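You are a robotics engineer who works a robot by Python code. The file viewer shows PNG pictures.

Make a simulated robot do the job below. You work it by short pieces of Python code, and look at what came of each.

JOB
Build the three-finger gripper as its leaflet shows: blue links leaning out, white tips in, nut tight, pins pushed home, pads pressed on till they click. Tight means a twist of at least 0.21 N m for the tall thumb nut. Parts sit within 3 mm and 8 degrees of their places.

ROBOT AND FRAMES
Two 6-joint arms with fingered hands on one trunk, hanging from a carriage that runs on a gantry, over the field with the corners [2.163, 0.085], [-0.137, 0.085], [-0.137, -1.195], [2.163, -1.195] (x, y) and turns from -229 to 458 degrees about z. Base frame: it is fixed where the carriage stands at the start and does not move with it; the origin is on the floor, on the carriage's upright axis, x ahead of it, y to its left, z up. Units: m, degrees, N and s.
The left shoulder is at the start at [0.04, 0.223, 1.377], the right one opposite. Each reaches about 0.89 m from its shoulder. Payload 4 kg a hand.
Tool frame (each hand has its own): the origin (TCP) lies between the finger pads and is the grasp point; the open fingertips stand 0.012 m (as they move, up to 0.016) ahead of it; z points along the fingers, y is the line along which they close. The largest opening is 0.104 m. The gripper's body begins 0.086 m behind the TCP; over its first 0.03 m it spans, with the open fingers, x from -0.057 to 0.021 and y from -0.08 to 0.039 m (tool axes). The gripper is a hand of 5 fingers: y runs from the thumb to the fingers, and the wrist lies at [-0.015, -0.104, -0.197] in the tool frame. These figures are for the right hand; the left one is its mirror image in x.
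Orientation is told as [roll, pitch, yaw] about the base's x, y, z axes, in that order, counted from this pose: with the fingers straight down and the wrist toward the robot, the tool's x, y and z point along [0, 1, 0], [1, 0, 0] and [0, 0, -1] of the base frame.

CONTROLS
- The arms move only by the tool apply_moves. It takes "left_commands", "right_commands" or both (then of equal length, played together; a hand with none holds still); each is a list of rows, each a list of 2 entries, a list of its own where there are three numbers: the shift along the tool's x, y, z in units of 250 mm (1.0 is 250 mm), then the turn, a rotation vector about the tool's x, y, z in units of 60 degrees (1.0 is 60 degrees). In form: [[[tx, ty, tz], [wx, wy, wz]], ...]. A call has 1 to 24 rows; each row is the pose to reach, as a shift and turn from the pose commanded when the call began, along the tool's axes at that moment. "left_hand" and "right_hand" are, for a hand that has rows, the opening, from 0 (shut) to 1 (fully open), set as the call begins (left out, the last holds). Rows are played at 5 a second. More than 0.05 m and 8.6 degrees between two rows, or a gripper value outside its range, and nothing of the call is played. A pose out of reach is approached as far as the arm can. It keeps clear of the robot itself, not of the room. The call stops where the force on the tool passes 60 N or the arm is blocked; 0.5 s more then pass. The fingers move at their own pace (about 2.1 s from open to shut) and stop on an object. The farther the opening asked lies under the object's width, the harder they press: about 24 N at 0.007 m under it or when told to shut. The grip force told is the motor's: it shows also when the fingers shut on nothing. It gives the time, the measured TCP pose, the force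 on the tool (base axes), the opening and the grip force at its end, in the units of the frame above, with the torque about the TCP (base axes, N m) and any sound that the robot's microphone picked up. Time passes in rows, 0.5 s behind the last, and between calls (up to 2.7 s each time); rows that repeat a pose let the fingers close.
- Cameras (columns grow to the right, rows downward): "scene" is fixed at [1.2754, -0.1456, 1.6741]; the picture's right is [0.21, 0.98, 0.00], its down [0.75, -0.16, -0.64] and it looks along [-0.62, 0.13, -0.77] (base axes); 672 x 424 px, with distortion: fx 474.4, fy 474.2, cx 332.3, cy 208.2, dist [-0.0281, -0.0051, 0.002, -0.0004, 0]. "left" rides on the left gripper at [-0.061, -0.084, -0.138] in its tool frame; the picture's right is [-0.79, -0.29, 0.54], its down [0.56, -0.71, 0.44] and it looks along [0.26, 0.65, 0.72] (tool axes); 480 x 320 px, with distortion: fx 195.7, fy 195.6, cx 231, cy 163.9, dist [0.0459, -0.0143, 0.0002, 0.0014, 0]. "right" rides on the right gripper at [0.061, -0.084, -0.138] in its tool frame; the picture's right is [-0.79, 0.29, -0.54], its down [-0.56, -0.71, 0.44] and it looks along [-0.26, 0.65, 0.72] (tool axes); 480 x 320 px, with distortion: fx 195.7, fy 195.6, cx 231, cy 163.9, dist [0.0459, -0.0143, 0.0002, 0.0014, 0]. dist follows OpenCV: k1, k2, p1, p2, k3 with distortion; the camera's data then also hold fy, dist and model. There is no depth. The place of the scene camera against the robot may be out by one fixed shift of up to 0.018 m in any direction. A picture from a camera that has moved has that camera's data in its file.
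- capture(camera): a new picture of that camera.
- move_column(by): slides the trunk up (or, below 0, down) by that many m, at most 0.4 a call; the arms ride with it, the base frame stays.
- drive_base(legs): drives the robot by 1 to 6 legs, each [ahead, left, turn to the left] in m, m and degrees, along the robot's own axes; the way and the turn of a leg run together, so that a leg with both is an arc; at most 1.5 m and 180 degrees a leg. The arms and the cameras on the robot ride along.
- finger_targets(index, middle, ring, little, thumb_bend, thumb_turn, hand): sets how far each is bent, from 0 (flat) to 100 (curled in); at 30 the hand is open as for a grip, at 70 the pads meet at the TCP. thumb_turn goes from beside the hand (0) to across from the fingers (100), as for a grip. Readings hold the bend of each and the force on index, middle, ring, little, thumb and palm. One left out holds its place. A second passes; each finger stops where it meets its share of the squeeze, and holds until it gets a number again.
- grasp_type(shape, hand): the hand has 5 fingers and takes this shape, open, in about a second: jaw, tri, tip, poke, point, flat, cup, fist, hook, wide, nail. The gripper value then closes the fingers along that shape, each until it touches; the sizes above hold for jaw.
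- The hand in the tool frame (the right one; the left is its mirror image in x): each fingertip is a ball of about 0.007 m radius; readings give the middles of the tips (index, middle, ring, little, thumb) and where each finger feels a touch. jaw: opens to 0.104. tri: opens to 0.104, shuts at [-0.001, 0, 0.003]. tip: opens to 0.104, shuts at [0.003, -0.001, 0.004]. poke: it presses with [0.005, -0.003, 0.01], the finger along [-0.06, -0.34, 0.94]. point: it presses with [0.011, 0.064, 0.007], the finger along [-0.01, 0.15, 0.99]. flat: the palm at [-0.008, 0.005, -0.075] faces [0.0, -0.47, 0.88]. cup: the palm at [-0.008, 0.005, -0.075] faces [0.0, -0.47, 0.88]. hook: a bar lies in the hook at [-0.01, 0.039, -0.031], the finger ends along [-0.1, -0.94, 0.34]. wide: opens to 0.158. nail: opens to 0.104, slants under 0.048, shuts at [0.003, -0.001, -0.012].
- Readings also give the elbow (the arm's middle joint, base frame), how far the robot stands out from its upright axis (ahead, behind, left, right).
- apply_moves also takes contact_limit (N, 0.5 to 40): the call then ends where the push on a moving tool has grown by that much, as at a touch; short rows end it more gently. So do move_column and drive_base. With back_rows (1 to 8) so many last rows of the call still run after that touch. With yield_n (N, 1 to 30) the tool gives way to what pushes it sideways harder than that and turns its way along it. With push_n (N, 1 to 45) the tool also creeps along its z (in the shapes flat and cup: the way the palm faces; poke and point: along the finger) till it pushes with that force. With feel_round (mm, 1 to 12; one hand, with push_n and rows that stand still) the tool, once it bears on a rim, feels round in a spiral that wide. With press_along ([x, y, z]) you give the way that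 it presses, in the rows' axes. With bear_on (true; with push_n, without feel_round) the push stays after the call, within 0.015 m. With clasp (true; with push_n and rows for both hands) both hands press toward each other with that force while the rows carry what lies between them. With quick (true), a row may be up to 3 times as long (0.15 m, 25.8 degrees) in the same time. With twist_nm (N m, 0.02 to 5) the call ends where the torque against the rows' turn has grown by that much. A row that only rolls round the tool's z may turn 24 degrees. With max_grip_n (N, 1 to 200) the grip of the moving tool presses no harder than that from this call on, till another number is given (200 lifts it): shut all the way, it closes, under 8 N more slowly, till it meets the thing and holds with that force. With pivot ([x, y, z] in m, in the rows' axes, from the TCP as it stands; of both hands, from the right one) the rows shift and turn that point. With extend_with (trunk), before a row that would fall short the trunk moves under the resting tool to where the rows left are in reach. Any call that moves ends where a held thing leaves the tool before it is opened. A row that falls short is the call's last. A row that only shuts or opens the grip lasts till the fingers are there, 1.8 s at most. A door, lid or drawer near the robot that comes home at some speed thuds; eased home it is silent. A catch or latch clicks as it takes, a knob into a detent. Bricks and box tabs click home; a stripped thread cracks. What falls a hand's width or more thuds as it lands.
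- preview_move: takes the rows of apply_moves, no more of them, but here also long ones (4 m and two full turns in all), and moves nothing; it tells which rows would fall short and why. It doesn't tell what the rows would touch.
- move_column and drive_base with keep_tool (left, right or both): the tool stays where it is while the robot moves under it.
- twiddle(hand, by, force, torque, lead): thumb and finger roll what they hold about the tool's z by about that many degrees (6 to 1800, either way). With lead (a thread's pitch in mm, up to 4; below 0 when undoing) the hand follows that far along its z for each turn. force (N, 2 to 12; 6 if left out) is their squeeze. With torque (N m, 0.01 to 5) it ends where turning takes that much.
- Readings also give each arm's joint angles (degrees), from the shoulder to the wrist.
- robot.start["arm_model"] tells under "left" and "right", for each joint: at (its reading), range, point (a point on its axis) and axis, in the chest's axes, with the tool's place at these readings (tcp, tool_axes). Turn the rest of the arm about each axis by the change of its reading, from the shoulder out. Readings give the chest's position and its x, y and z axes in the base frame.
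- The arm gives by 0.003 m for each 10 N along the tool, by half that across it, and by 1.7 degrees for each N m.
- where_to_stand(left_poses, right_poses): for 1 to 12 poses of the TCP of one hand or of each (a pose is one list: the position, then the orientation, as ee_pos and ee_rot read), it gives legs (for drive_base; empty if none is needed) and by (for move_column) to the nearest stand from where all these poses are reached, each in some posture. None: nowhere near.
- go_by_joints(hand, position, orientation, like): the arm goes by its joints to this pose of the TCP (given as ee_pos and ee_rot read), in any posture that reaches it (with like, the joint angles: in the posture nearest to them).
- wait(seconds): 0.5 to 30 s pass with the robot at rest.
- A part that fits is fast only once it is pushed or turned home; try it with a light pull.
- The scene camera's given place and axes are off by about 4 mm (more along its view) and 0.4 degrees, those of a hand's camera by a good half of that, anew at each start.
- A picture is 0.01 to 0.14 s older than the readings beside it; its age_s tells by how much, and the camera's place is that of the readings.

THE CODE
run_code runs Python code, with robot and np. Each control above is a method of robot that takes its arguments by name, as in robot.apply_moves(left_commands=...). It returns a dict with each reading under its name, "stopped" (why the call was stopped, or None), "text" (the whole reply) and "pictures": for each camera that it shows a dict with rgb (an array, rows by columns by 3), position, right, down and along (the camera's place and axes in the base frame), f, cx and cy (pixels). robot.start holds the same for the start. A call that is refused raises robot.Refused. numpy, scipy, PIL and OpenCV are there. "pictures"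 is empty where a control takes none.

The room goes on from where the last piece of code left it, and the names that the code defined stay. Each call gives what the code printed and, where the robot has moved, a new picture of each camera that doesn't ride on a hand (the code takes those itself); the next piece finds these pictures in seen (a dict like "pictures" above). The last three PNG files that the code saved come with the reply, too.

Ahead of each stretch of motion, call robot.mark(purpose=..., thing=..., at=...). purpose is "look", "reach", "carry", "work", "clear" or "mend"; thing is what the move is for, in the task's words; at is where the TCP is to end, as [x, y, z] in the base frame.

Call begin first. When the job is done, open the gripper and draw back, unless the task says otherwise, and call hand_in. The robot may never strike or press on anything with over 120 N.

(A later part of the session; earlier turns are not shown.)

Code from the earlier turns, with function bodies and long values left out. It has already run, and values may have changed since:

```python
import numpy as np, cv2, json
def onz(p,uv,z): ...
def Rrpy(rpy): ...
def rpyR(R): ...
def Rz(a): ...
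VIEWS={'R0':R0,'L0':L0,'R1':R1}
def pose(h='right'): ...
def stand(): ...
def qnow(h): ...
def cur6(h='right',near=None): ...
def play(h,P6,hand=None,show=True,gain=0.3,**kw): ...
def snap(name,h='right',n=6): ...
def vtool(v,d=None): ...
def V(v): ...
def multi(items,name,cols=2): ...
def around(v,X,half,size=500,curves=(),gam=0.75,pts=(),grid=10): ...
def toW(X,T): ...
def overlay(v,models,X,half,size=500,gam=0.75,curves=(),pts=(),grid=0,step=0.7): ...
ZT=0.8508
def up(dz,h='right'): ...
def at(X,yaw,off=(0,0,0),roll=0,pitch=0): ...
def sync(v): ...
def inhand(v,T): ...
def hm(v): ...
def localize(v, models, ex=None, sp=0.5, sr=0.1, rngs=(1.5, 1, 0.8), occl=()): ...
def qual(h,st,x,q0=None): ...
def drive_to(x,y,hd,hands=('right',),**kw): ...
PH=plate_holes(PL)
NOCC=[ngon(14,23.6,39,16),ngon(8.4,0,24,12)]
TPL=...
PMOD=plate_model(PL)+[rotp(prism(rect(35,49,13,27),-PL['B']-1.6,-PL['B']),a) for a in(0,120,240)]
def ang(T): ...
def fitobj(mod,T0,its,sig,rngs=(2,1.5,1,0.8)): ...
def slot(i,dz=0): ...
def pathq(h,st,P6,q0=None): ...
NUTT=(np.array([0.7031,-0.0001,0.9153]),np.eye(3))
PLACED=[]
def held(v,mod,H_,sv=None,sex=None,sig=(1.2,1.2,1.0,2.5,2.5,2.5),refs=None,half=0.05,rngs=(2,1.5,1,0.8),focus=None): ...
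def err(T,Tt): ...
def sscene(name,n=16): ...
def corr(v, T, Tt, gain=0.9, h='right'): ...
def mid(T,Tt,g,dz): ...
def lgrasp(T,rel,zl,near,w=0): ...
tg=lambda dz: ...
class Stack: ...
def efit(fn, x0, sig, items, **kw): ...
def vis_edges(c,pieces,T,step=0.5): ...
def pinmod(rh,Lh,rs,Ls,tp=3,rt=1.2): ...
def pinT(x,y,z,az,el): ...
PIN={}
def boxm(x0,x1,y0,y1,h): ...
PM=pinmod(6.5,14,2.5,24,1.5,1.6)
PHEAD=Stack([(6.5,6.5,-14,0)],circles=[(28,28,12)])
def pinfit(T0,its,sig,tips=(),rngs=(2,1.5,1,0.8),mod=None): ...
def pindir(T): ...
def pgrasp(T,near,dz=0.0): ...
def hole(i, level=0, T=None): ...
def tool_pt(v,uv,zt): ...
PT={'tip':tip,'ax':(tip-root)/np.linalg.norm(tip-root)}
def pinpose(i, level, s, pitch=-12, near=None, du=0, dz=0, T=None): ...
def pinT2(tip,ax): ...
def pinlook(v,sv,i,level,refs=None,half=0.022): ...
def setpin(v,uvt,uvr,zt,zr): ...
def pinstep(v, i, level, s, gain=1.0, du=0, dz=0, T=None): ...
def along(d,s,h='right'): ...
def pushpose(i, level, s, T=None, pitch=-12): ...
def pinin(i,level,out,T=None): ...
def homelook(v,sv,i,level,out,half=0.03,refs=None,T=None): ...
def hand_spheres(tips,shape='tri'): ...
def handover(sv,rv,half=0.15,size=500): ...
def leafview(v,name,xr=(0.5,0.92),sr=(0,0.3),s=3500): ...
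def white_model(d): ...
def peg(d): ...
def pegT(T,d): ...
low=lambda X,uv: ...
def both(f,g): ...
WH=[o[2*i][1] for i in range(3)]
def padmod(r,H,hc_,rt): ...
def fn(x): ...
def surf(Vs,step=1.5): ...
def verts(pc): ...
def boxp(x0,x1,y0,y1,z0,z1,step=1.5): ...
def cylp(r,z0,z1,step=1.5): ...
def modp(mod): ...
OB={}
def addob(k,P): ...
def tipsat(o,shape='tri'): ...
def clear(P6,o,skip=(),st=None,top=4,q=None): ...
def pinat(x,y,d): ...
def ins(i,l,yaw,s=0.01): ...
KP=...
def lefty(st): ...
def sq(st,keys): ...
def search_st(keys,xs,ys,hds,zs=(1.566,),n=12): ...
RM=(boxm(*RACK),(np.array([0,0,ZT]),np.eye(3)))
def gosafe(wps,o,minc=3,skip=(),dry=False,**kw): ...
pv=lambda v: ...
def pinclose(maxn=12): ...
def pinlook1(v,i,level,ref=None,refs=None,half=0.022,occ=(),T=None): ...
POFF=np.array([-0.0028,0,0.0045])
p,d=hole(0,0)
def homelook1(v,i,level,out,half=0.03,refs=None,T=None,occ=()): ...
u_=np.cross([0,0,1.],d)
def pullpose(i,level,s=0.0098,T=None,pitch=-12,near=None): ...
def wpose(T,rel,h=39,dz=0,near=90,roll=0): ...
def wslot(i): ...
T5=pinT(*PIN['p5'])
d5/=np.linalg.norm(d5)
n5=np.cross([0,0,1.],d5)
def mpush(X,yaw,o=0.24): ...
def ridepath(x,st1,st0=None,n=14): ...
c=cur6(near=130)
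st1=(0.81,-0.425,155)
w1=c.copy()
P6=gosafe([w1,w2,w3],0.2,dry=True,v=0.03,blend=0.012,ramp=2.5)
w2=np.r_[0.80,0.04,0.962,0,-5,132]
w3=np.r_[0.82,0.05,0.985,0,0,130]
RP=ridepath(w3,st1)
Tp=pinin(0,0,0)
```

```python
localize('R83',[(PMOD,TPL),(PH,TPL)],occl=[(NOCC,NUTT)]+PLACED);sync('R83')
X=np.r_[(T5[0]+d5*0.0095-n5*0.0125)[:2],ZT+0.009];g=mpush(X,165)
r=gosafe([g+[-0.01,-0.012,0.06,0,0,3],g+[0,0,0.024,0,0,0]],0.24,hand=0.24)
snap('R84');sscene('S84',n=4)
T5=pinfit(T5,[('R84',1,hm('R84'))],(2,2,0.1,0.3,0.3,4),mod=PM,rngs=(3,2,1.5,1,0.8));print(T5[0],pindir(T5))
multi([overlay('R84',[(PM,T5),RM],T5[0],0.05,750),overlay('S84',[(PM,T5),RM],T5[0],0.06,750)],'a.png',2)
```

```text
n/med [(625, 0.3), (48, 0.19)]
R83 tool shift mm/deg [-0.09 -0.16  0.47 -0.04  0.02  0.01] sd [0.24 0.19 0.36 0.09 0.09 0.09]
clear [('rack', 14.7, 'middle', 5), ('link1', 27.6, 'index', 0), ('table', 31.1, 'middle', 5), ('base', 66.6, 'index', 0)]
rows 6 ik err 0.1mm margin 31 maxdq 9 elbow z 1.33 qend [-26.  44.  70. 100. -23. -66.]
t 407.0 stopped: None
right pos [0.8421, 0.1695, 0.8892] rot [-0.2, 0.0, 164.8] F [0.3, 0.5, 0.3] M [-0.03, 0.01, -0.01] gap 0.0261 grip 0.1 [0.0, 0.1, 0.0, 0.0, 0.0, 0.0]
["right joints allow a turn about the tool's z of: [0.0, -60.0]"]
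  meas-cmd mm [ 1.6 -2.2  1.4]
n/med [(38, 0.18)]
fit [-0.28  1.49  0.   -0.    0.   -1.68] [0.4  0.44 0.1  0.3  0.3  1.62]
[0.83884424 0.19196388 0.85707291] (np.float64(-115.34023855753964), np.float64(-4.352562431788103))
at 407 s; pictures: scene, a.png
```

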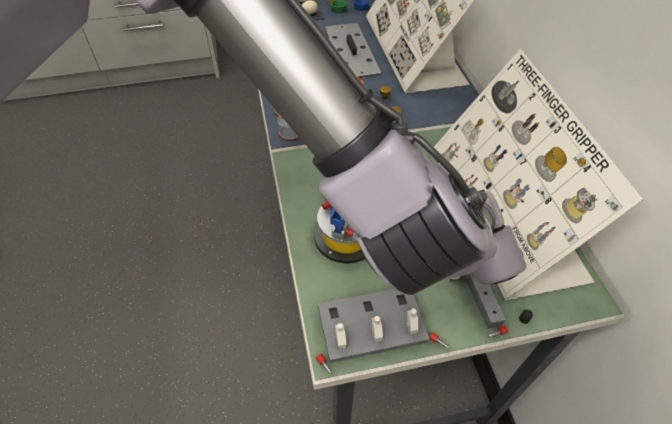

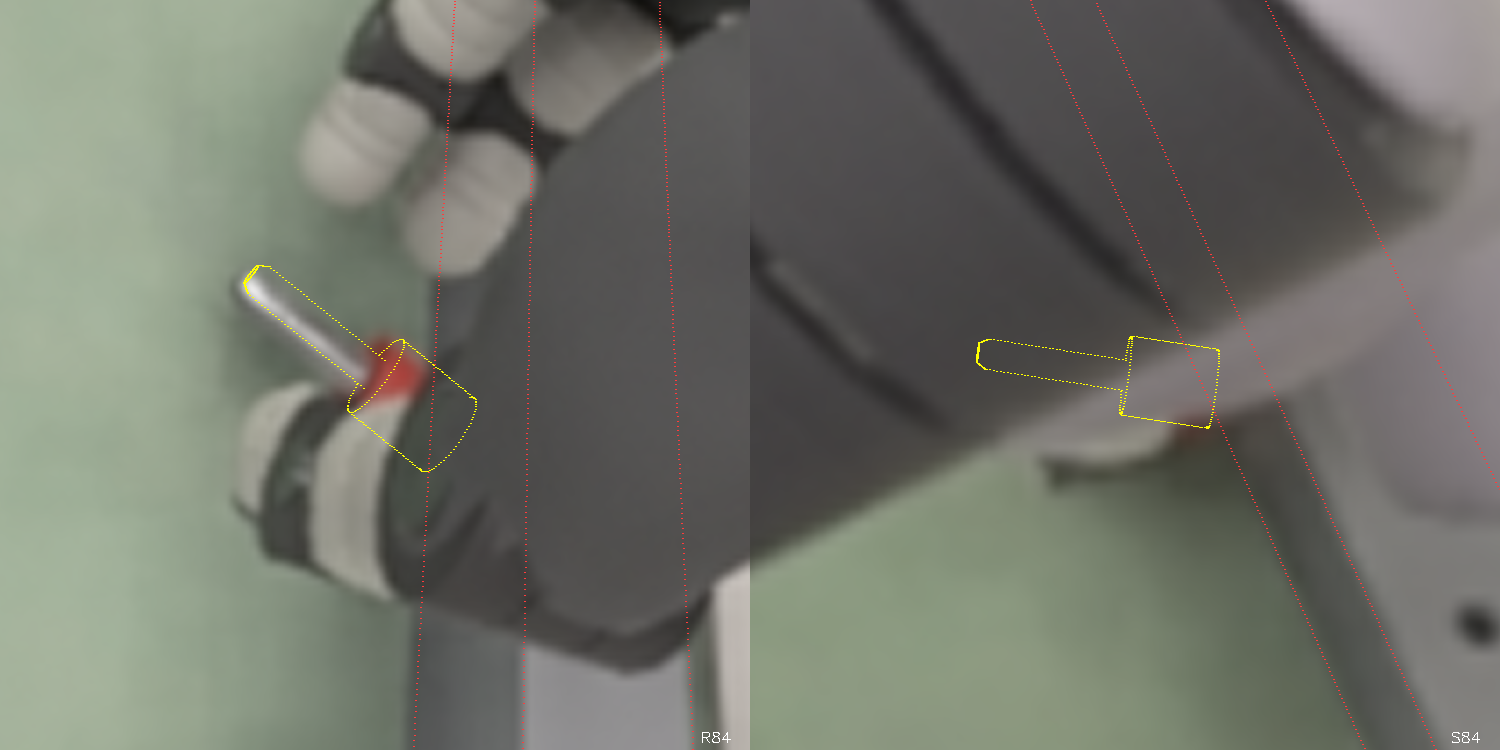

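```python
sync('R84');d5=T5[1][:,2].copy();d5[2]=0;d5/=np.linalg.norm(d5);n5=np.cross([0,0,1.],d5)
X=np.r_[(T5[0]+d5*0.0098-n5*0.0135)[:2],ZT+0.0095];g=mpush(X,165)
g1=mpush(X+n5*0.03,168);g2=mpush(X+n5*0.03+Rz(6)@n5*0.028,173)
robot.mark(purpose='work',thing='lower pin: roll it clear of the rack',at=g2[:3].round(3).tolist())
P6=gosafe([g+[0,0,0.01,0,0,0],g,g1,g2],0.24,v=0.0045,w=2,ramp=1,blend=0.003,dry=True);print(pathq('right',stand(),P6,qnow('right')))
r=gosafe([g+[0,0,0.01,0,0,0],g,g1,g2],0.24,v=0.0045,w=2,ramp=1,blend=0.003,contact_limit=3)
snap('R85');sscene('S85',n=4)
f=vtool('R85')[0]
multi([around('R85',f,0.04,750,grid=5),around('S85',f,0.06,750)],'a.png',2)
```

```text
clear [('rack', 7.2, 'middle', 5), ('table', 7.6, 'middle', 6), ('tray', 50.3, 'index', 19), ('white2', 59.8, 'thumb', 19)]
rows 20 ik err 0.1mm margin 40 maxdq 2 elbow z 1.31 qend [-24.  44.  55. 122. -34. -99.]
(8, 2)
clear [('rack', 7.2, 'middle', 5), ('table', 7.6, 'middle', 6), ('tray', 50.3, 'index', 19), ('white2', 59.8, 'thumb', 19)]
rows 20 ik err 0.1mm margin 40 maxdq 2 elbow z 1.31 qend [-24.  44.  55. 122. -34. -99.]
t 411.5 stopped: None
right pos [0.8944, 0.155, 0.8638] rot [-0.4, -0.1, 172.7] F [-0.1, -0.6, 0.5] M [0.01, -0.02, 0.01] gap 0.0261 grip 0.0 [0.1, 0.0, 0.0, 0.0, 0.0, 0.0]
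["right joints allow a turn about the tool's z of: [20.0, -30.0]"]
  meas-cmd mm [-0.2  0.9 -0.5]
at 412 s; pictures: scene, a.png
```

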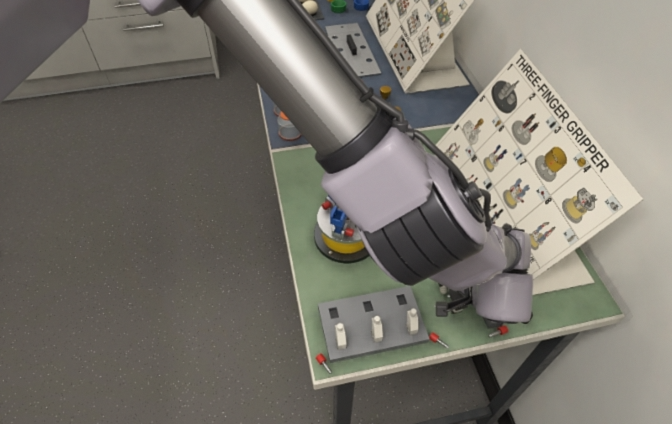

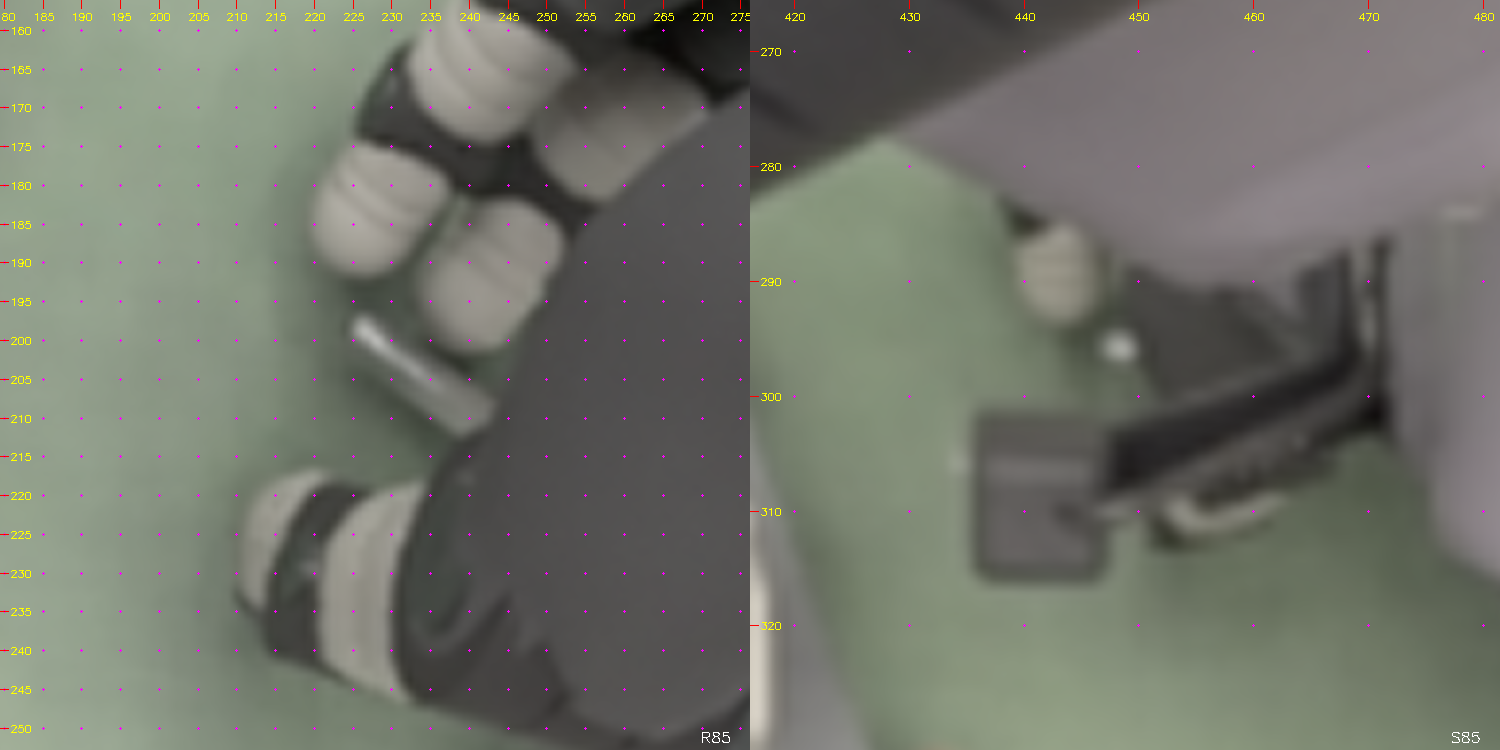

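```python
tp0=onz(V('R85'),(225.2,197.3),0.8573);m0=onz(V('R85'),(241,210.3),0.8573)
d0=np.degrees(np.arctan2(*(tp0-m0)[1::-1]))%360;dd5=Rz(d0)@[1.,0,0];j0=tp0-dd5*0.0228;print(tp0,m0,d0,j0)
Tn=pinat(j0[0]*1e3,j0[1]*1e3,d0);g=pgrasp(Tn,165);print(g,clear(g,0.24),sq(stand(),[g]))
sync('R85');c=cur6(near=165);al=(c[:3]-g[:3])@dd5;print(al)
w1=g.copy();w1[:3]+=dd5*(al-0.004);w1[2]=0.866;w2=g.copy();w2[2]=0.8655
multi([overlay('R85',[(PM,Tn)],Tn[0],0.04,750,grid=5)],'a.png',1)
P6=gosafe([w1,w2],0.24,v=0.008,w=4,blend=0.003,ramp=1,dry=True);print(pathq('right',stand(),P6,qnow('right')))
```

```text
[0.88519601 0.15365658 0.8573    ] [0.8902726  0.17337926 0.8573    ] 255.565472784081 [0.89087944 0.17573686 0.8573    ]
[  0.89192639   0.17980427   0.8618       0.           0.
 165.56547278] [('rack', np.float64(1.0), 'middle', 0), ('table', np.float64(5.1), 'middle', 0), ('leaflet', np.float64(53.5), 'little', 0), ('tray', np.float64(71.0), 'thumb', 0)] [18]
0.023858243295304418
clear [('rack', 1.4, 'middle', 4), ('table', 8.1, 'middle', 0), ('tray', 51.7, 'thumb', 0), ('leaflet', 55.5, 'little', 4)]
rows 5 ik err 0.0mm margin 40 maxdq 5 elbow z 1.33 qend [-21.  44.  52. 122. -32. -94.]
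(13, 5)
at 412 s; pictures: a.png
```

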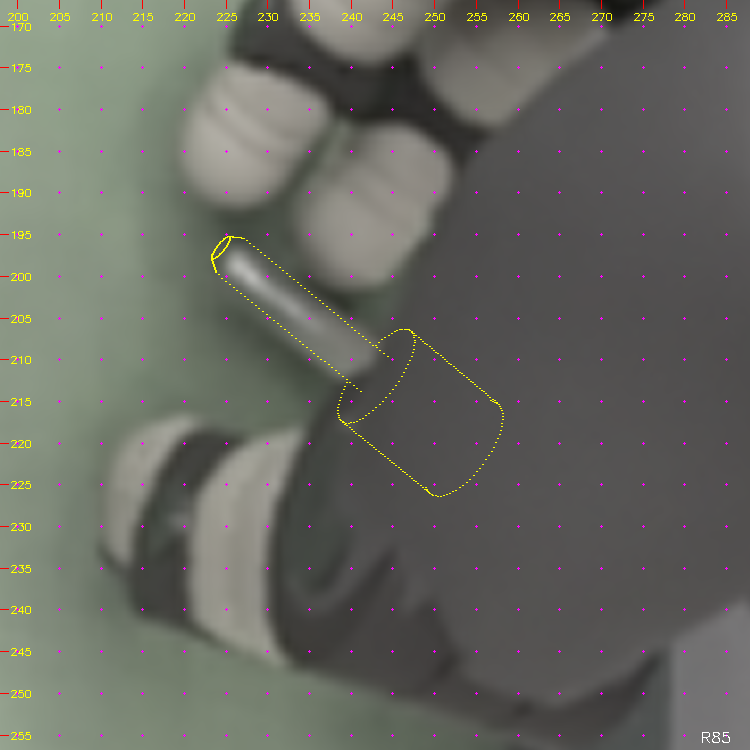

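```python
hc_=Tn[0]-Tn[1][:,2]*0.007
g=at(np.r_[hc_[:2],ZT+0.0065],170,POFF);print(clear(g,0.24))
w1=g.copy();w1[:3]+=dd5*(al-0.004);w1[2]=0.866;w2=g.copy();w2[2]=0.8655
robot.mark(purpose='reach',thing='lower pin (head)',at=g[:3].round(3).tolist())
r=gosafe([w1,w2],0.24,minc=2,v=0.005,w=3,blend=0.003,ramp=0,contact_limit=2.5)
snap('R86')
Tq=pinfit(Tn,[('R86',1,hm('R86'))],(2,2,0.1,0.3,0.3,4),mod=PM,rngs=(3,2,1.5,1,0.8));H_=inhand('R86',Tq);print('in tool',H_[0]*1e3,H_[1][:,2])
multi([overlay('R86',[(PM,Tq)],Tq[0],0.03,750,grid=5),overlay('R67',[(PM,pinat(769.54,130.0,237.1))],pinat(769.8,130.0,236.5)[0],0.03,750,grid=5)],'a.png',2)
```

```text
[('rack', np.float64(3.3), 'middle', 0), ('table', np.float64(5.1), 'middle', 0), ('leaflet', np.float64(54.2), 'little', 0), ('tray', np.float64(73.3), 'thumb', 0)]
clear [('rack', 3.7, 'middle', 5), ('table', 8.3, 'middle', 0), ('tray', 53.2, 'thumb', 0), ('leaflet', 56.1, 'little', 5)]
rows 6 ik err 0.0mm margin 42 maxdq 2 elbow z 1.32 qend [-19.  44.  49. 122. -36. -98.]
t 413.2 stopped: None
right pos [0.8922, 0.1804, 0.8659] rot [-0.3, -0.1, 169.8] F [-0.2, 0.2, 0.4] M [-0.02, 0.02, 0.01] gap 0.0261 grip 0.0 [0.0, 0.0, 0.0, 0.0, 0.2, 0.0]
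["right joints allow a turn about the tool's z of: [20.0, -20.0]"]
  meas-cmd mm [0.1 0.6 0.4]
n/med [(72, 0.27)]
fit [-0.5   0.62 -0.   -0.01  0.    2.94] [0.17 0.22 0.1  0.3  0.3  0.79]
in tool [4.5694331  1.21863568 8.58378745] [ 0.99972297  0.02297264 -0.00512271]
at 413 s; pictures: scene, a.png
```

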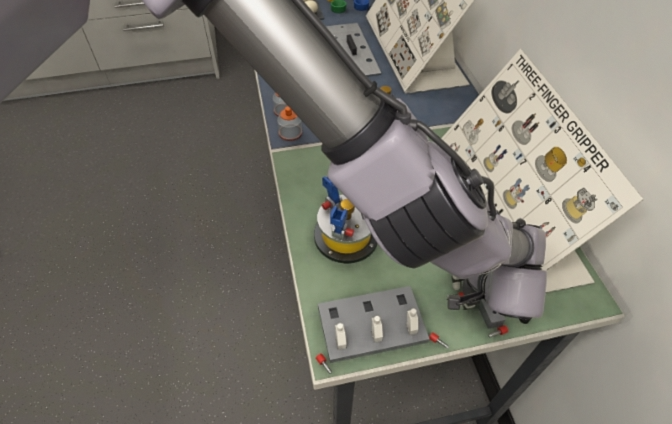

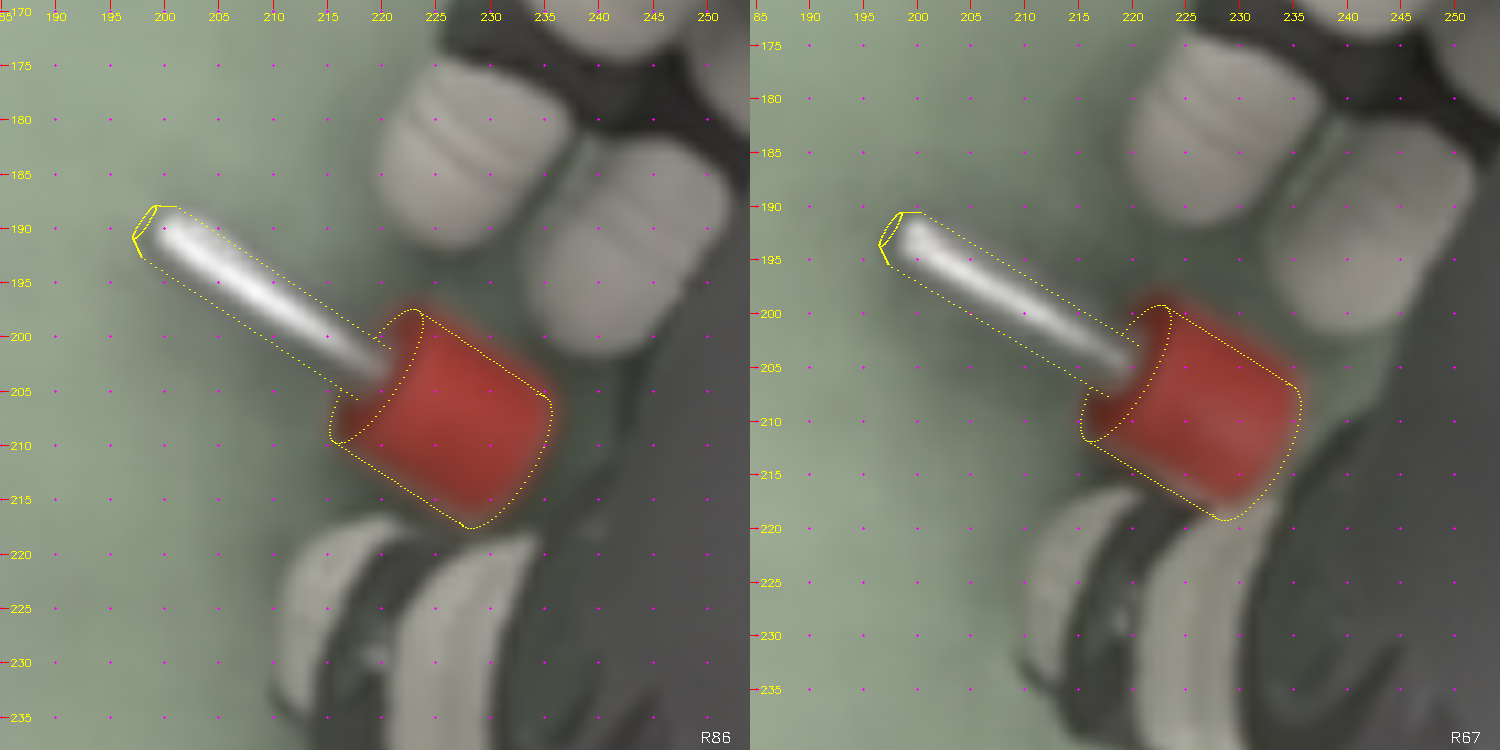

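```python
def pinpick(v,H_,xj=0.0045):
    sync(v);c=cur6();c[:3]+=Rrpy(c[3:])@np.array([H_[0][0]-xj,H_[0][1]+0.0002,0])*0.8
    r=play('right',[c]*4,push_n=4)
    r=play('right',[cur6()]*6,hand=0,push_n=5,max_grip_n=8);print(np.array(r['right_fingertips'])[[0,1,4]]*1e3)
    if r['right_finger_force']<5: r=play('right',[cur6()]*3,push_n=5)
    return r
r=pinpick('R86',H_)
snap('R87')
assert r['right_finger_force']>5
robot.mark(purpose='carry',thing='lower pin',at=ins(1,0,267)[:3].round(3).tolist())
zl=pose('right')[0][2]
r=play('right',[up(z) for z in(0.002,0.005,0.009,0.015,0.02)])
print(np.array(r['right_fingertips'])[[0,1,4]]*1e3)
snap('R88');sscene('S88',n=6)
ff=lambda v:vtool(v)[0]+vtool(v)[1]@[0.01,0,0.004]
multi([around('R87',ff('R87'),0.025,750,grid=5),around('R88',ff('R88'),0.025,750,grid=5),around('S88',ff('R88'),0.04,750,grid=5)],'a.png',2)
```

```text
t 414.3 stopped: None
right pos [0.89, 0.1811, 0.8611] rot [-0.4, -0.1, 169.8] F [0.4, 0.8, 2.1] M [0.0, -0.04, 0.01] gap 0.0262 grip 0.0 [0.3, 0.1, 0.1, 0.0, 1.0, 0.0]
["right joints allow a turn about the tool's z of: [20.0, -10.0]"]
t 416.2 stopped: None
right pos [0.8911, 0.1809, 0.8616] rot [-0.3, 0.1, 169.8] F [1.0, -1.0, 3.7] M [0.0, -0.09, -0.05] gap 0.0077 grip 8.4 [3.6, 4.1, 0.1, 0.0, 11.7, 0.0]
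["right joints allow a turn about the tool's z of: [20.0, -10.0]"]
[[  6.3   9.    4.4]
 [-10.2   8.    3.6]
 [ -0.2 -14.9   3.5]]
t 417.6 stopped: None
right pos [0.8909, 0.1785, 0.8804] rot [-0.3, 0.0, 169.8] F [0.0, 0.4, 0.4] M [-0.03, 0.02, 0.03] gap 0.0061 grip 5.4 [2.4, 3.6, 0.0, 0.1, 5.4, 0.0]
["right joints allow a turn about the tool's z of: [10.0, -30.0]"]
  meas-cmd mm [-0.2 -2.4 -1.2]
[[  6.3   9.    4.4]
 [-10.2   8.    3.6]
 [ -0.2 -14.9   3.5]]
at 418 s; pictures: scene, a.png
```

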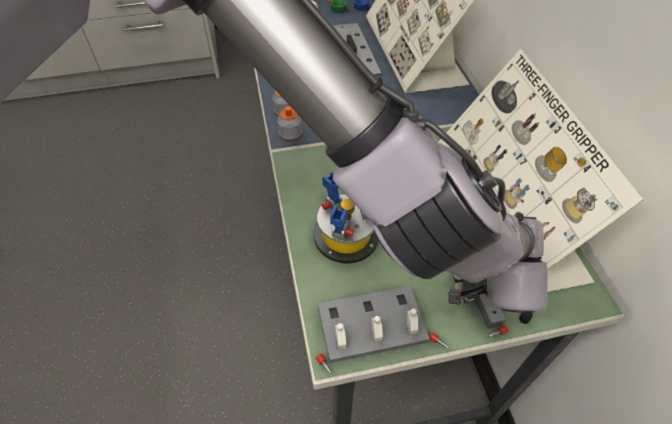

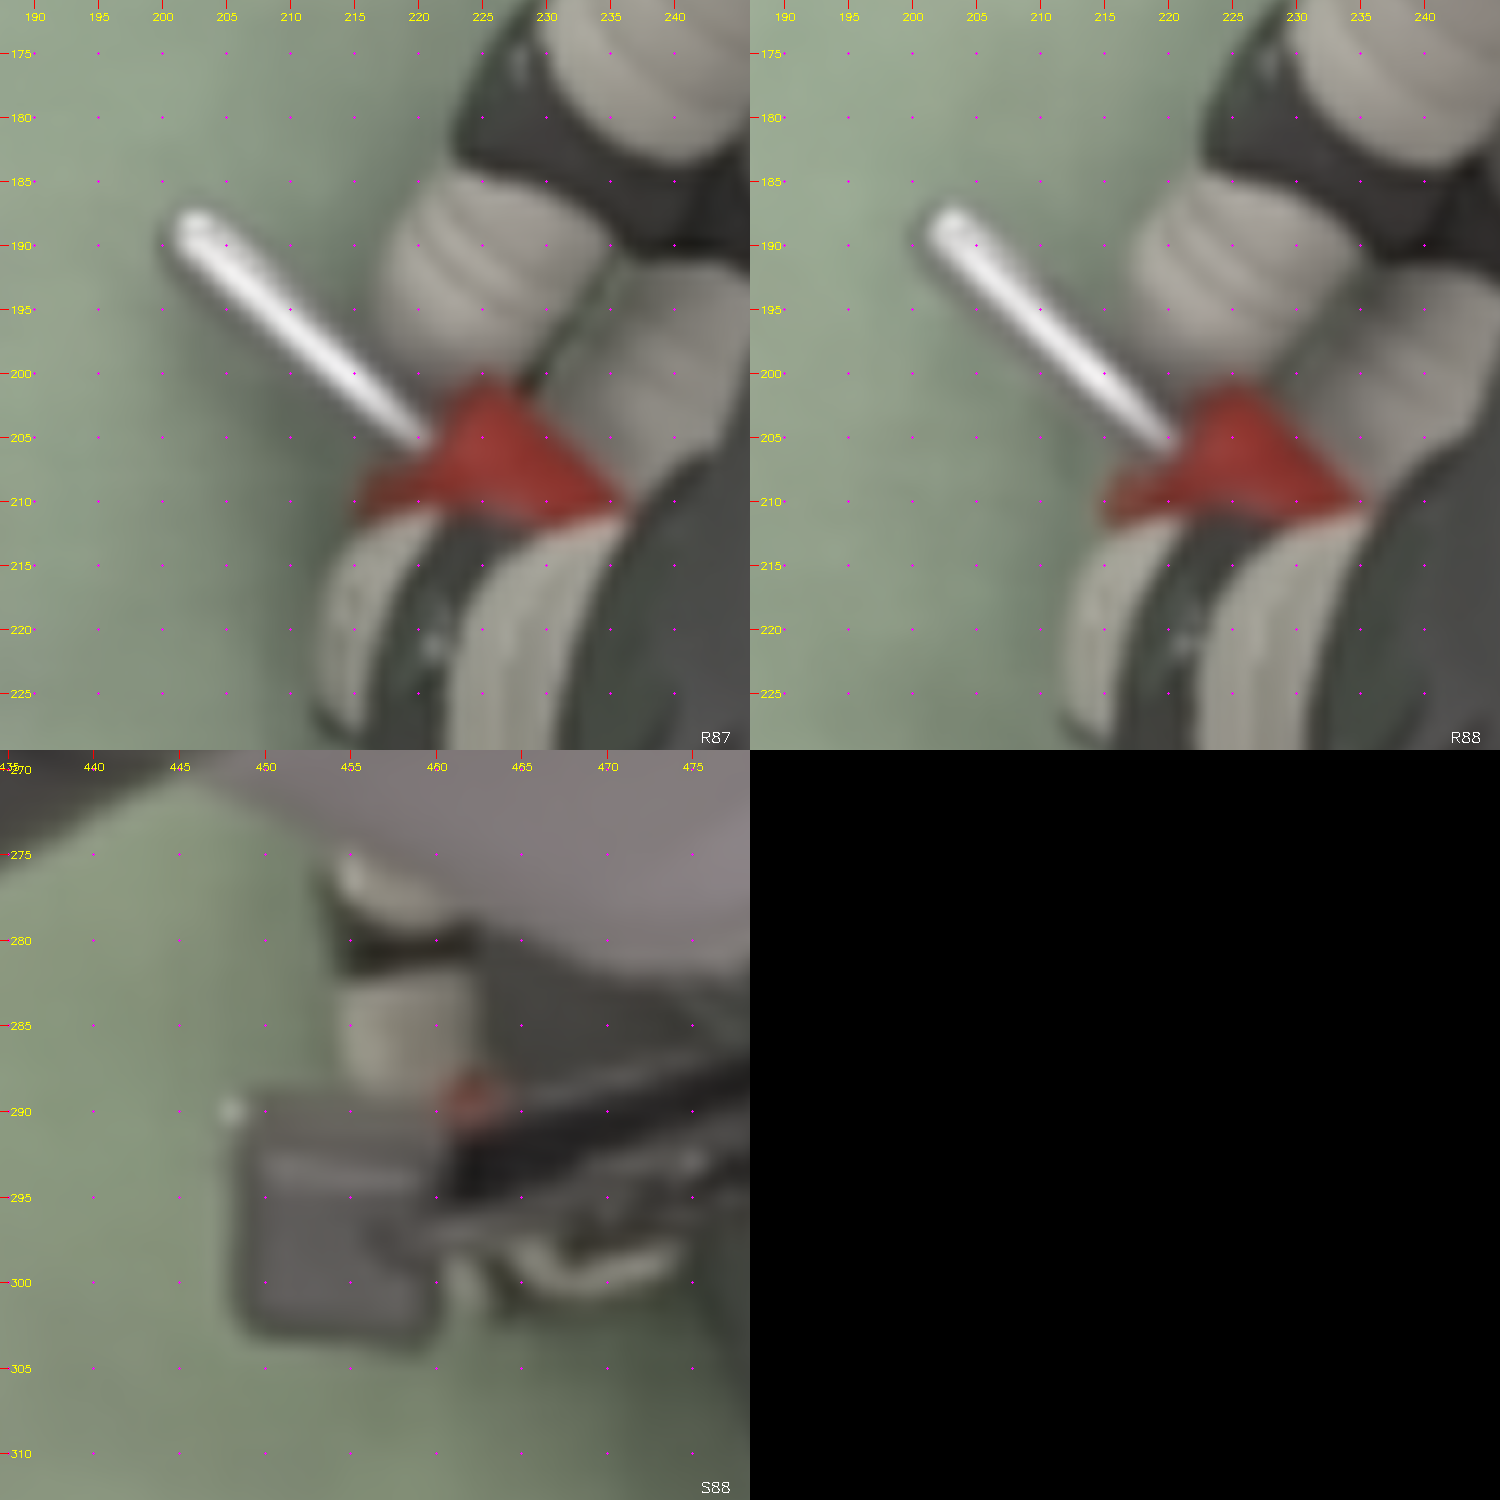

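```python
setpin('R88',(201.7,188.2),(220.0,205.8),0.0055,0.0055)
tg_=pinpose(1,0,0.005,near=270);print(tg_)
sync('R88');p,d=hole(1,0);u_=np.cross([0,0,1.],d);c=cur6(near=170)
w0=np.r_[0.86,0.155,0.935,0,0,185];w1=np.r_[0.70,0.135,0.95,0,-6,250];w2=np.r_[tg_[:3]-d*0.025+u_*0.045+[0,0,0.008],tg_[3:]];w3=np.r_[tg_[:3]-d*0.017,tg_[3:]]
P6=gosafe([w0,w1,w2,w3,tg_],0.09,v=0.03,ramp=2.5,dry=True);print(pathq('right',stand(),P6,qnow('right')))
q=qnow('right')
for x in P6: 
    s_,q,_=qual('right',stand(),x,q);tip=x[:3]+Rrpy(x[3:])@PT['tip'];print(x.round(3).tolist(),round(s_),q.round(),[(a,float(b),c_) for a,b,c_,_ in clear(x,0.09,top=2,st=stand())],round(OB['link1'].query(tip)[0]*1e3))
```

```text
tip [26.79  3.01  5.5 ] root [ 4.39 -2.21  5.5 ] len 23.0
[ 6.60556185e-01  4.15996471e-02  9.33338365e-01 -2.76078793e+00
 -1.16826362e+01  2.80801990e+02]
clear [('base', 8.4, 'thumb', 17), ('link2', 9.0, 'middle', 17), ('link1', 9.5, 'index', 17), ('rack', 15.1, 'middle', 0)]
rows 18 ik err 1562.0mm margin 0 maxdq 167 elbow z 1.25 qend [   3.   24.   83.   63. -113. -123.]
(-1562, 167)
[0.886, 0.175, 0.889, 0.0, 0.0, 172.338] 18 [-26.  48.  60. 121. -33. -92.] [('rack', 15.1, 'middle'), ('table', 32.5, 'middle')] 190
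[0.876, 0.167, 0.907, 0.0, 0.0, 177.348] 17 [-30.  50.  67. 119. -32. -90.] [('rack', 33.2, 'middle'), ('table', 50.6, 'middle')] 177
[0.86, 0.158, 0.928, 0.0, -0.164, 184.845] 19 [-32.  53.  74. 117. -34. -89.] [('rack', 56.5, 'middle'), ('table', 71.7, 'middle')] 161
[0.841, 0.153, 0.937, 0.0, -0.716, 192.746] 24 [-30.  53.  75. 113. -39. -91.] [('rack', 67.3, 'middle'), ('table', 80.1, 'middle')] 145
[0.822, 0.15, 0.939, 0.0, -1.443, 200.634] 31 [-25.  52.  73. 109. -46. -94.] [('rack', 71.7, 'middle'), ('table', 82.2, 'middle')] 130
[0.802, 0.148, 0.94, 0.0, -2.171, 208.522] 32 [-20.  50.  71. 104. -54. -97.] [('rack', 73.7, 'thumb'), ('link1', 80.6, 'index')] 116
[0.783, 0.145, 0.942, 0.0, -2.899, 216.409] 31 [ -14.   47.   69.   99.  -62. -101.] [('link1', 66.3, 'middle'), ('rack', 75.6, 'thumb')] 102
[0.763, 0.143, 0.944, 0.0, -3.627, 224.297] 28 [  -8.   45.   65.   94.  -70. -105.] [('link1', 54.6, 'middle'), ('base', 77.3, 'index')] 89
[0.744, 0.14, 0.946, 0.0, -4.356, 232.185] 26 [  -1.   42.   62.   88.  -78. -110.] [('link1', 45.8, 'index'), ('base', 70.4, 'index')] 78
[0.724, 0.138, 0.948, 0.0, -5.084, 240.072] 22 [   6.   38.   57.   81.  -86. -116.] [('link1', 40.2, 'middle'), ('base', 65.3, 'index')] 69
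[0.706, 0.134, 0.949, -0.098, -5.911, 247.949] 18 [  13.   35.   50.   74.  -92. -122.] [('link1', 34.5, 'middle'), ('base', 61.1, 'index')] 63
[0.688, 0.126, 0.948, -0.53, -7.078, 255.77] 13 [  19.   32.   44.   67.  -96. -130.] [('link1', 28.4, 'index'), ('base', 54.2, 'index')] 57
[0.673, 0.114, 0.946, -1.213, -8.497, 263.533] 7 [  26.   28.   35.   60.  -99. -139.] [('link1', 21.1, 'index'), ('base', 45.8, 'index')] 50
[0.657, 0.102, 0.944, -1.908, -9.928, 271.293] -3 [  37.   24.   17.   50.  -97. -150.] [('link1', 21.3, 'index'), ('base', 39.7, 'index')] 45
[0.642, 0.085, 0.941, -2.591, -11.334, 278.91] -14 [  39.   21.   14.   44.  -99. -156.] [('link1', 26.5, 'index'), ('base', 31.4, 'index')] 38
[0.642, 0.056, 0.936, -2.761, -11.683, 280.802] -12 [  41.   19.    9.   42.  -95. -158.] [('base', 13.6, 'index'), ('link1', 23.4, 'index')] 24
[0.653, 0.042, 0.933, -2.761, -11.683, 280.802] -1562 [ 170.   39.    2.  106. -115. -172.] [('base', 9.3, 'index'), ('link2', 11.0, 'middle')] 12
[0.661, 0.042, 0.933, -2.761, -11.683, 280.802] -134 [   3.   24.   83.   63. -113. -123.] [('base', 8.4, 'thumb'), ('link2', 9.0, 'middle')] 5
at 418 s; pictures: none, as the robot has not moved
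```

```python
def sq2(st,keys,qs):
    return [round(qual('right',st,p,q0)[0]) for p,q0 in zip(keys,qs)]
qA=np.array([20,30,50,60,-95,-140.])
pp=tg_.copy();pp[:3]+=-d*0.012-u_*-0.016
keys=[w2,w3,pinpose(1,0,-0.011,near=270),pp]
R_=[]
for x in np.arange(0.62,0.86,0.04):
  for y in(-0.43,-0.39,-0.35,-0.31):
    for hd in(155,162,170):
      st=(x,y,hd,1.566);r_=sq2(st,keys,[qA]*4);R_.append((min(r_),np.round(st,2).tolist(),r_))
R_.sort(key=lambda a:-a[0])
for a in R_[:25]: print(a,sq(tuple(a[1]),['w0','w2','w1r','i0','i1','i2r']))
```

```text
(31, [0.7, -0.31, 170.0, 1.57], [31, 32, 31, 32]) [-25, -6, 4, -13, -112, 2]
(28, [0.66, -0.39, 170.0, 1.57], [28, 33, 31, 32]) [-71, -101, -699, 2, -641, -32]
(28, [0.7, -0.35, 170.0, 1.57], [28, 31, 33, 31]) [-15, -10, 6, 8, -579, 4]
(27, [0.62, -0.31, 162.0, 1.57], [27, 28, 29, 28]) [-94, -92, 5, -22, -143, -59]
(27, [0.66, -0.35, 170.0, 1.57], [32, 32, 27, 33]) [-72, -84, 5, 1, -672, -33]
(26, [0.74, -0.31, 170.0, 1.57], [26, 28, 31, 28]) [2, 3, 6, -25, -82, 1]
(25, [0.62, -0.39, 170.0, 1.57], [29, 30, 25, 30]) [-133, -181, -960, -51, -726, -109]
(25, [0.66, -0.31, 170.0, 1.57], [32, 30, 25, 30]) [-78, -75, 3, -4, -160, -45]
(25, [0.7, -0.39, 170.0, 1.57], [25, 29, 32, 28]) [-8, -21, 8, 9, -460, 4]
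(24, [0.62, -0.35, 162.0, 1.57], [24, 27, 30, 27]) [-89, -103, 8, 0, -116, -41]
(24, [0.74, -0.35, 170.0, 1.57], [24, 27, 30, 27]) [2, 4, 7, 7, -459, 11]
(23, [0.66, -0.43, 170.0, 1.57], [23, 29, 29, 27]) [-73, -128, -79, 1, -583, -42]
(22, [0.62, -0.43, 170.0, 1.57], [22, 28, 24, 25]) [-141, -215, -722, -59, -658, -126]
(22, [0.62, -0.35, 170.0, 1.57], [30, 26, 22, 27]) [-130, -158, -990, -56, -745, -106]
(22, [0.66, -0.31, 162.0, 1.57], [22, 24, 27, 24]) [-40, -20, 6, 0, -109, 1]
(22, [0.78, -0.31, 170.0, 1.57], [22, 24, 27, 24]) [4, 5, 8, -33, 0, -9]
(21, [0.62, -0.39, 162.0, 1.57], [21, 25, 28, 24]) [-88, -121, -77, 1, -123, -33]
(21, [0.74, -0.39, 170.0, 1.57], [21, 25, 28, 24]) [2, 5, 10, 16, -383, 11]
(20, [0.62, -0.31, 170.0, 1.57], [26, 24, 20, 24]) [-133, -144, 3, -71, -247, -117]
(20, [0.66, -0.35, 162.0, 1.57], [20, 23, 26, 23]) [-29, -24, 9, 7, -79, 3]
(20, [0.7, -0.43, 170.0, 1.57], [20, 25, 28, 24]) [-6, -39, -77, 9, -548, 3]
(20, [0.78, -0.35, 170.0, 1.57], [20, 23, 26, 23]) [4, 6, 10, 6, -31, 10]
(19, [0.82, -0.31, 170.0, 1.57], [19, 21, 23, 21]) [7, 8, 12, -35, 8, -16]
(18, [0.7, -0.31, 162.0, 1.57], [18, 20, 23, 20]) [1, 4, 8, -23, -64, 1]
(18, [0.78, -0.39, 170.0, 1.57], [18, 21, 24, 21]) [5, 7, 12, 17, -255, 19]
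at 418 s; pictures: none, as the robot has not moved
```

```python
def qbest(st,p):
    rel=(p[5]-st[2]+180)%360-180
    if rel>60: q0=np.array([15,35,55,75,-85,-min(rel+15,160.)])
    elif rel>-30: q0=np.array([-25,45,75,100,-40,-rel-60.])
    else: q0=np.array([0,5,80,-20,-60,-rel*1.0])
    return round(qual('right',st,p,q0)[0])
def search2(keys,xs,ys,hds,zs=(1.566,),n=12):
    ks=[KP[k] if isinstance(k,str) else k for k in keys];R_=[]
    for x in xs:
      for y in ys:
        for hd in hds:
          for z in zs:
            st=(x,y,hd,z)
            if lefty(st)>0.42: continue
            r_=[]
            for k in ks:
                r_.append(qbest(st,k))
                if r_[-1]<0: break
            R_.append((min(r_),np.round(st,3).tolist(),r_))
    R_.sort(key=lambda a:-a[0])
    for a in R_[:n]: print(a)
KP.update(s1Ux=ins(1,1,280),i2u=wpose(wslot(2),0,dz=0.03),w1u=wpose(WH[1],0))
search2([w2,w3,'w0','w2','w1r','i0','i1','i2r','s1Ux'],np.arange(0.76,1.0,0.04),(-0.42,-0.38,-0.34,-0.3),(160,166,172,180),zs=(1.566,1.61))
```

```text
(12, [0.88, -0.38, 172.0, 1.566], [15, 17, 12, 14, 18, 13, 12, 16, 14])
(10, [0.84, -0.38, 166.0, 1.566], [12, 14, 10, 13, 20, 10, 14, 12, 10])
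(10, [0.92, -0.34, 180.0, 1.566], [21, 24, 10, 13, 14, 10, 11, 12, 24])
(9, [0.96, -0.34, 180.0, 1.566], [16, 22, 9, 17, 19, 9, 20, 13, 19])
(8, [0.76, -0.38, 160.0, 1.61], [11, 16, 13, 12, 27, 12, 8, 15, 10])
(7, [0.84, -0.34, 172.0, 1.61], [19, 22, 14, 16, 20, 7, 10, 10, 19])
(7, [0.88, -0.38, 166.0, 1.566], [9, 13, 14, 18, 24, 9, 22, 11, 7])
(7, [0.88, -0.34, 172.0, 1.61], [10, 20, 15, 19, 24, 7, 17, 9, 17])
(7, [0.88, -0.34, 180.0, 1.61], [17, 25, 14, 16, 18, 11, 7, 14, 26])
(7, [0.92, -0.38, 180.0, 1.566], [14, 22, 13, 13, 15, 8, 7, 22, 21])
(7, [0.92, -0.34, 180.0, 1.61], [7, 19, 13, 19, 22, 12, 13, 15, 23])
(6, [0.8, -0.38, 166.0, 1.61], [9, 18, 13, 16, 24, 13, 6, 16, 14])
at 418 s; pictures: none, as the robot has not moved
```

```python
st1=(0.88,-0.38,172);w0=np.r_[0.84,0.12,0.945,0,0,196]
RP=ridepath(w0,st1);print(RP[-1].round(3),clear(RP,0.09));assert clear(RP,0.09)[0][1]>20
r=gosafe([c+[-0.005,-0.012,0.03,0,0,3],w0],0.09,v=0.03,ramp=2.5)
r=drive_to(*st1)
snap('R89')
localize('R89',[(PMOD,TPL),(PH,TPL)],occl=[(NOCC,NUTT)]+PLACED);sync('R89')
multi([around('R89',ff('R89'),0.025,750,grid=5),overlay('R89',[(PMOD,TPL)],np.array([0.703,0,0.92]),0.08,750)],'a.png',2)
w1=np.r_[0.69,0.13,0.95,0,-6,255]
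P6=gosafe([w1,w2,w3,tg_],0.09,v=0.03,ramp=2.5,dry=True);print(pathq('right',stand(),P6,qnow('right')))
```

```text
[7.49000e-01 1.52000e-01 9.45000e-01 0.00000e+00 0.00000e+00 2.13125e+02] [('link1', np.float64(56.2), 'index', 13), ('rack', np.float64(74.5), 'thumb', 13), ('tray', np.float64(74.6), 'index', 0), ('base', np.float64(81.0), 'index', 13)]
clear [('rack', 15.1, 'middle', 0), ('table', 33.2, 'middle', 0), ('tray', 66.9, 'index', 2), ('leaflet', 72.8, 'little', 0)]
rows 6 ik err 0.0mm margin 29 maxdq 8 elbow z 1.35 qend [-37.  55.  84. 110. -34. -86.]
t 419.3 stopped: None
right pos [0.8386, 0.1207, 0.9441] rot [-0.3, 0.1, -164.3] F [-0.1, -0.2, 0.9] M [0.0, 0.01, -0.01] gap 0.0061 grip 5.5 [2.3, 3.3, 0.0, 0.0, 5.2, 0.1]
["right joints allow a turn about the tool's z of: [20.0, -120.0]"]
  meas-cmd mm [-1.4  0.7 -0.9]
t 420.8 stopped: None
right pos [0.7497, 0.1538, 0.9445] rot [-0.4, 0.0, -147.3] F [0.0, -1.2, 0.1] M [0.0, -0.01, -0.02] gap 0.0061 grip 5.6 [2.2, 3.4, 0.0, 0.1, 5.1, 0.1]
stand [  0.8806  -0.3784 171.8537   1.5661] [array([-0.9, -0.3,  0.4])]
n/med [(575, 0.19), (32, 0.19)]
R89 tool shift mm/deg [-0.42  1.01 -0.23  0.04  0.   -0.06] sd [0.28 0.25 0.32 0.09 0.09 0.08]
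clear [('base', 8.4, 'thumb', 12), ('link2', 9.0, 'middle', 12), ('link1', 9.5, 'index', 12), ('nut', 16.6, 'index', 12)]
rows 13 ik err 0.0mm margin 16 maxdq 8 elbow z 1.27 qend [   2.   30.   66.   74.  -97. -127.]
(16, 8)
at 421 s; pictures: scene, a.png
```

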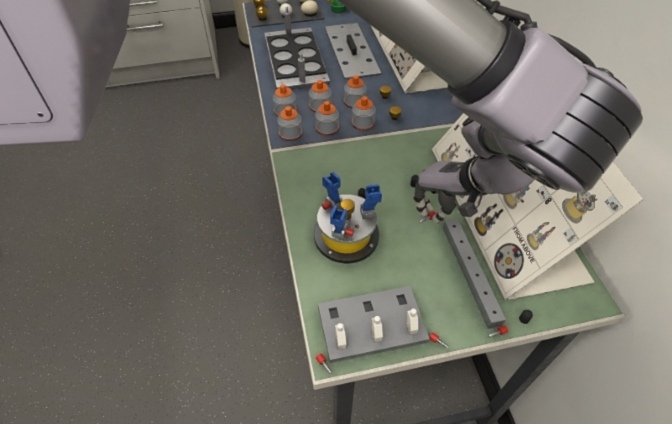

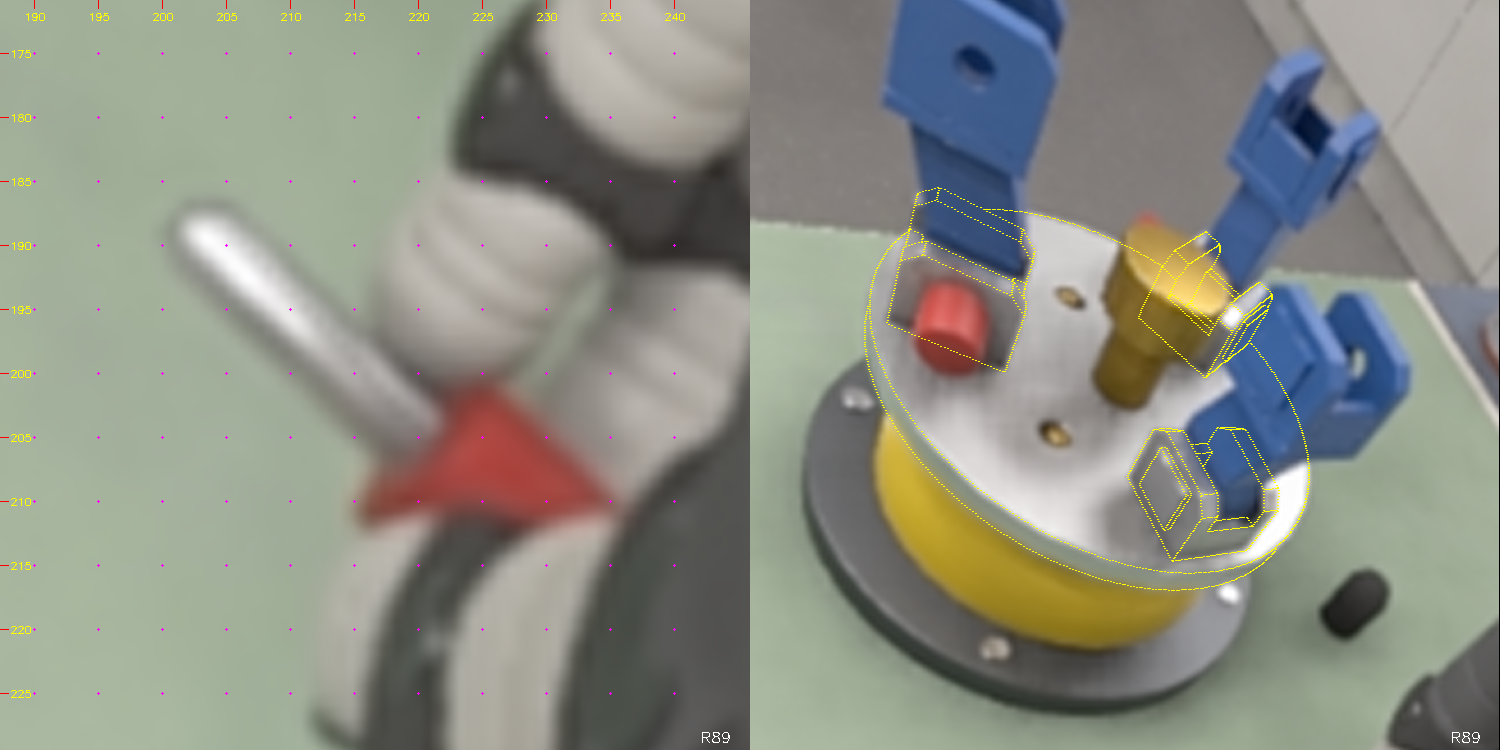

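```python
sscene('S89',n=10);t_,R_=vtool('R89');print(rpyR(R_),cur6())
setpin('R89',(201.3,187.8),(220.2,205.6),0.0055,0.0055)
Tp=pinT2(t_+R_@PT['tip'],R_@PT['ax'])
multi([overlay('S89',[(PM,Tp)],Tp[0],0.03,700,grid=5),around('S89',Tp[0],0.03,700,grid=0)],'b.png',2)
tg_=pinpose(1,0,0.005,near=270);w2=np.r_[tg_[:3]-d*0.025+u_*0.045+[0,0,0.008],tg_[3:]];w3=np.r_[tg_[:3]-d*0.017,tg_[3:]]
r=gosafe([w1,w2,w3,tg_],0.09,v=0.03,ramp=2.5)
snap('R90');print(VIEWS['R90']['tips'][[0,1,4]]*1e3)
pinlook1('R90',1,0,'R89')
```

```text
[-3.93423083e-01  1.12683433e-01 -1.47376468e+02] [7.49429975e-01 1.54251530e-01 9.43747988e-01 0.00000000e+00
 0.00000000e+00 2.12978578e+02]
tip [27.28  3.14  5.5 ] root [ 4.28 -1.93  5.5 ] len 23.55
clear [('base', 8.7, 'thumb', 12), ('link2', 9.7, 'middle', 12), ('link1', 10.1, 'index', 12), ('nut', 17.4, 'index', 12)]
rows 13 ik err 0.0mm margin 16 maxdq 8 elbow z 1.27 qend [   2.   30.   66.   74.  -97. -126.]
t 423.9 stopped: None
right pos [0.6591, 0.042, 0.933] rot [-2.8, -11.3, -80.3] F [0.4, 0.1, 0.0] M [0.01, 0.0, 0.02] gap 0.0065 grip 5.7 [2.2, 3.9, 0.1, 0.0, 5.1, 0.1]
["right joints allow a turn about the tool's z of: [280.0, -50.0]"]
  meas-cmd mm [-0.9  0.  -0.3]
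[[  6.3   9.    4.4]
 [-10.    7.6   4. ]
 [ -0.2 -14.9   3.5]]
n/med [(420, 0.28), (32, 0.21)]
R90 tool shift mm/deg [-0.14  0.39  0.1  -0.01 -0.01  0.02] sd [0.11 0.27 0.31 0.1  0.1  0.09]
tip rel hole (along,out,up) mm [-6.46 -0.42 -0.75] axis [-0.3 -0.3]
at 424 s; pictures: scene, b.png, a.png
```

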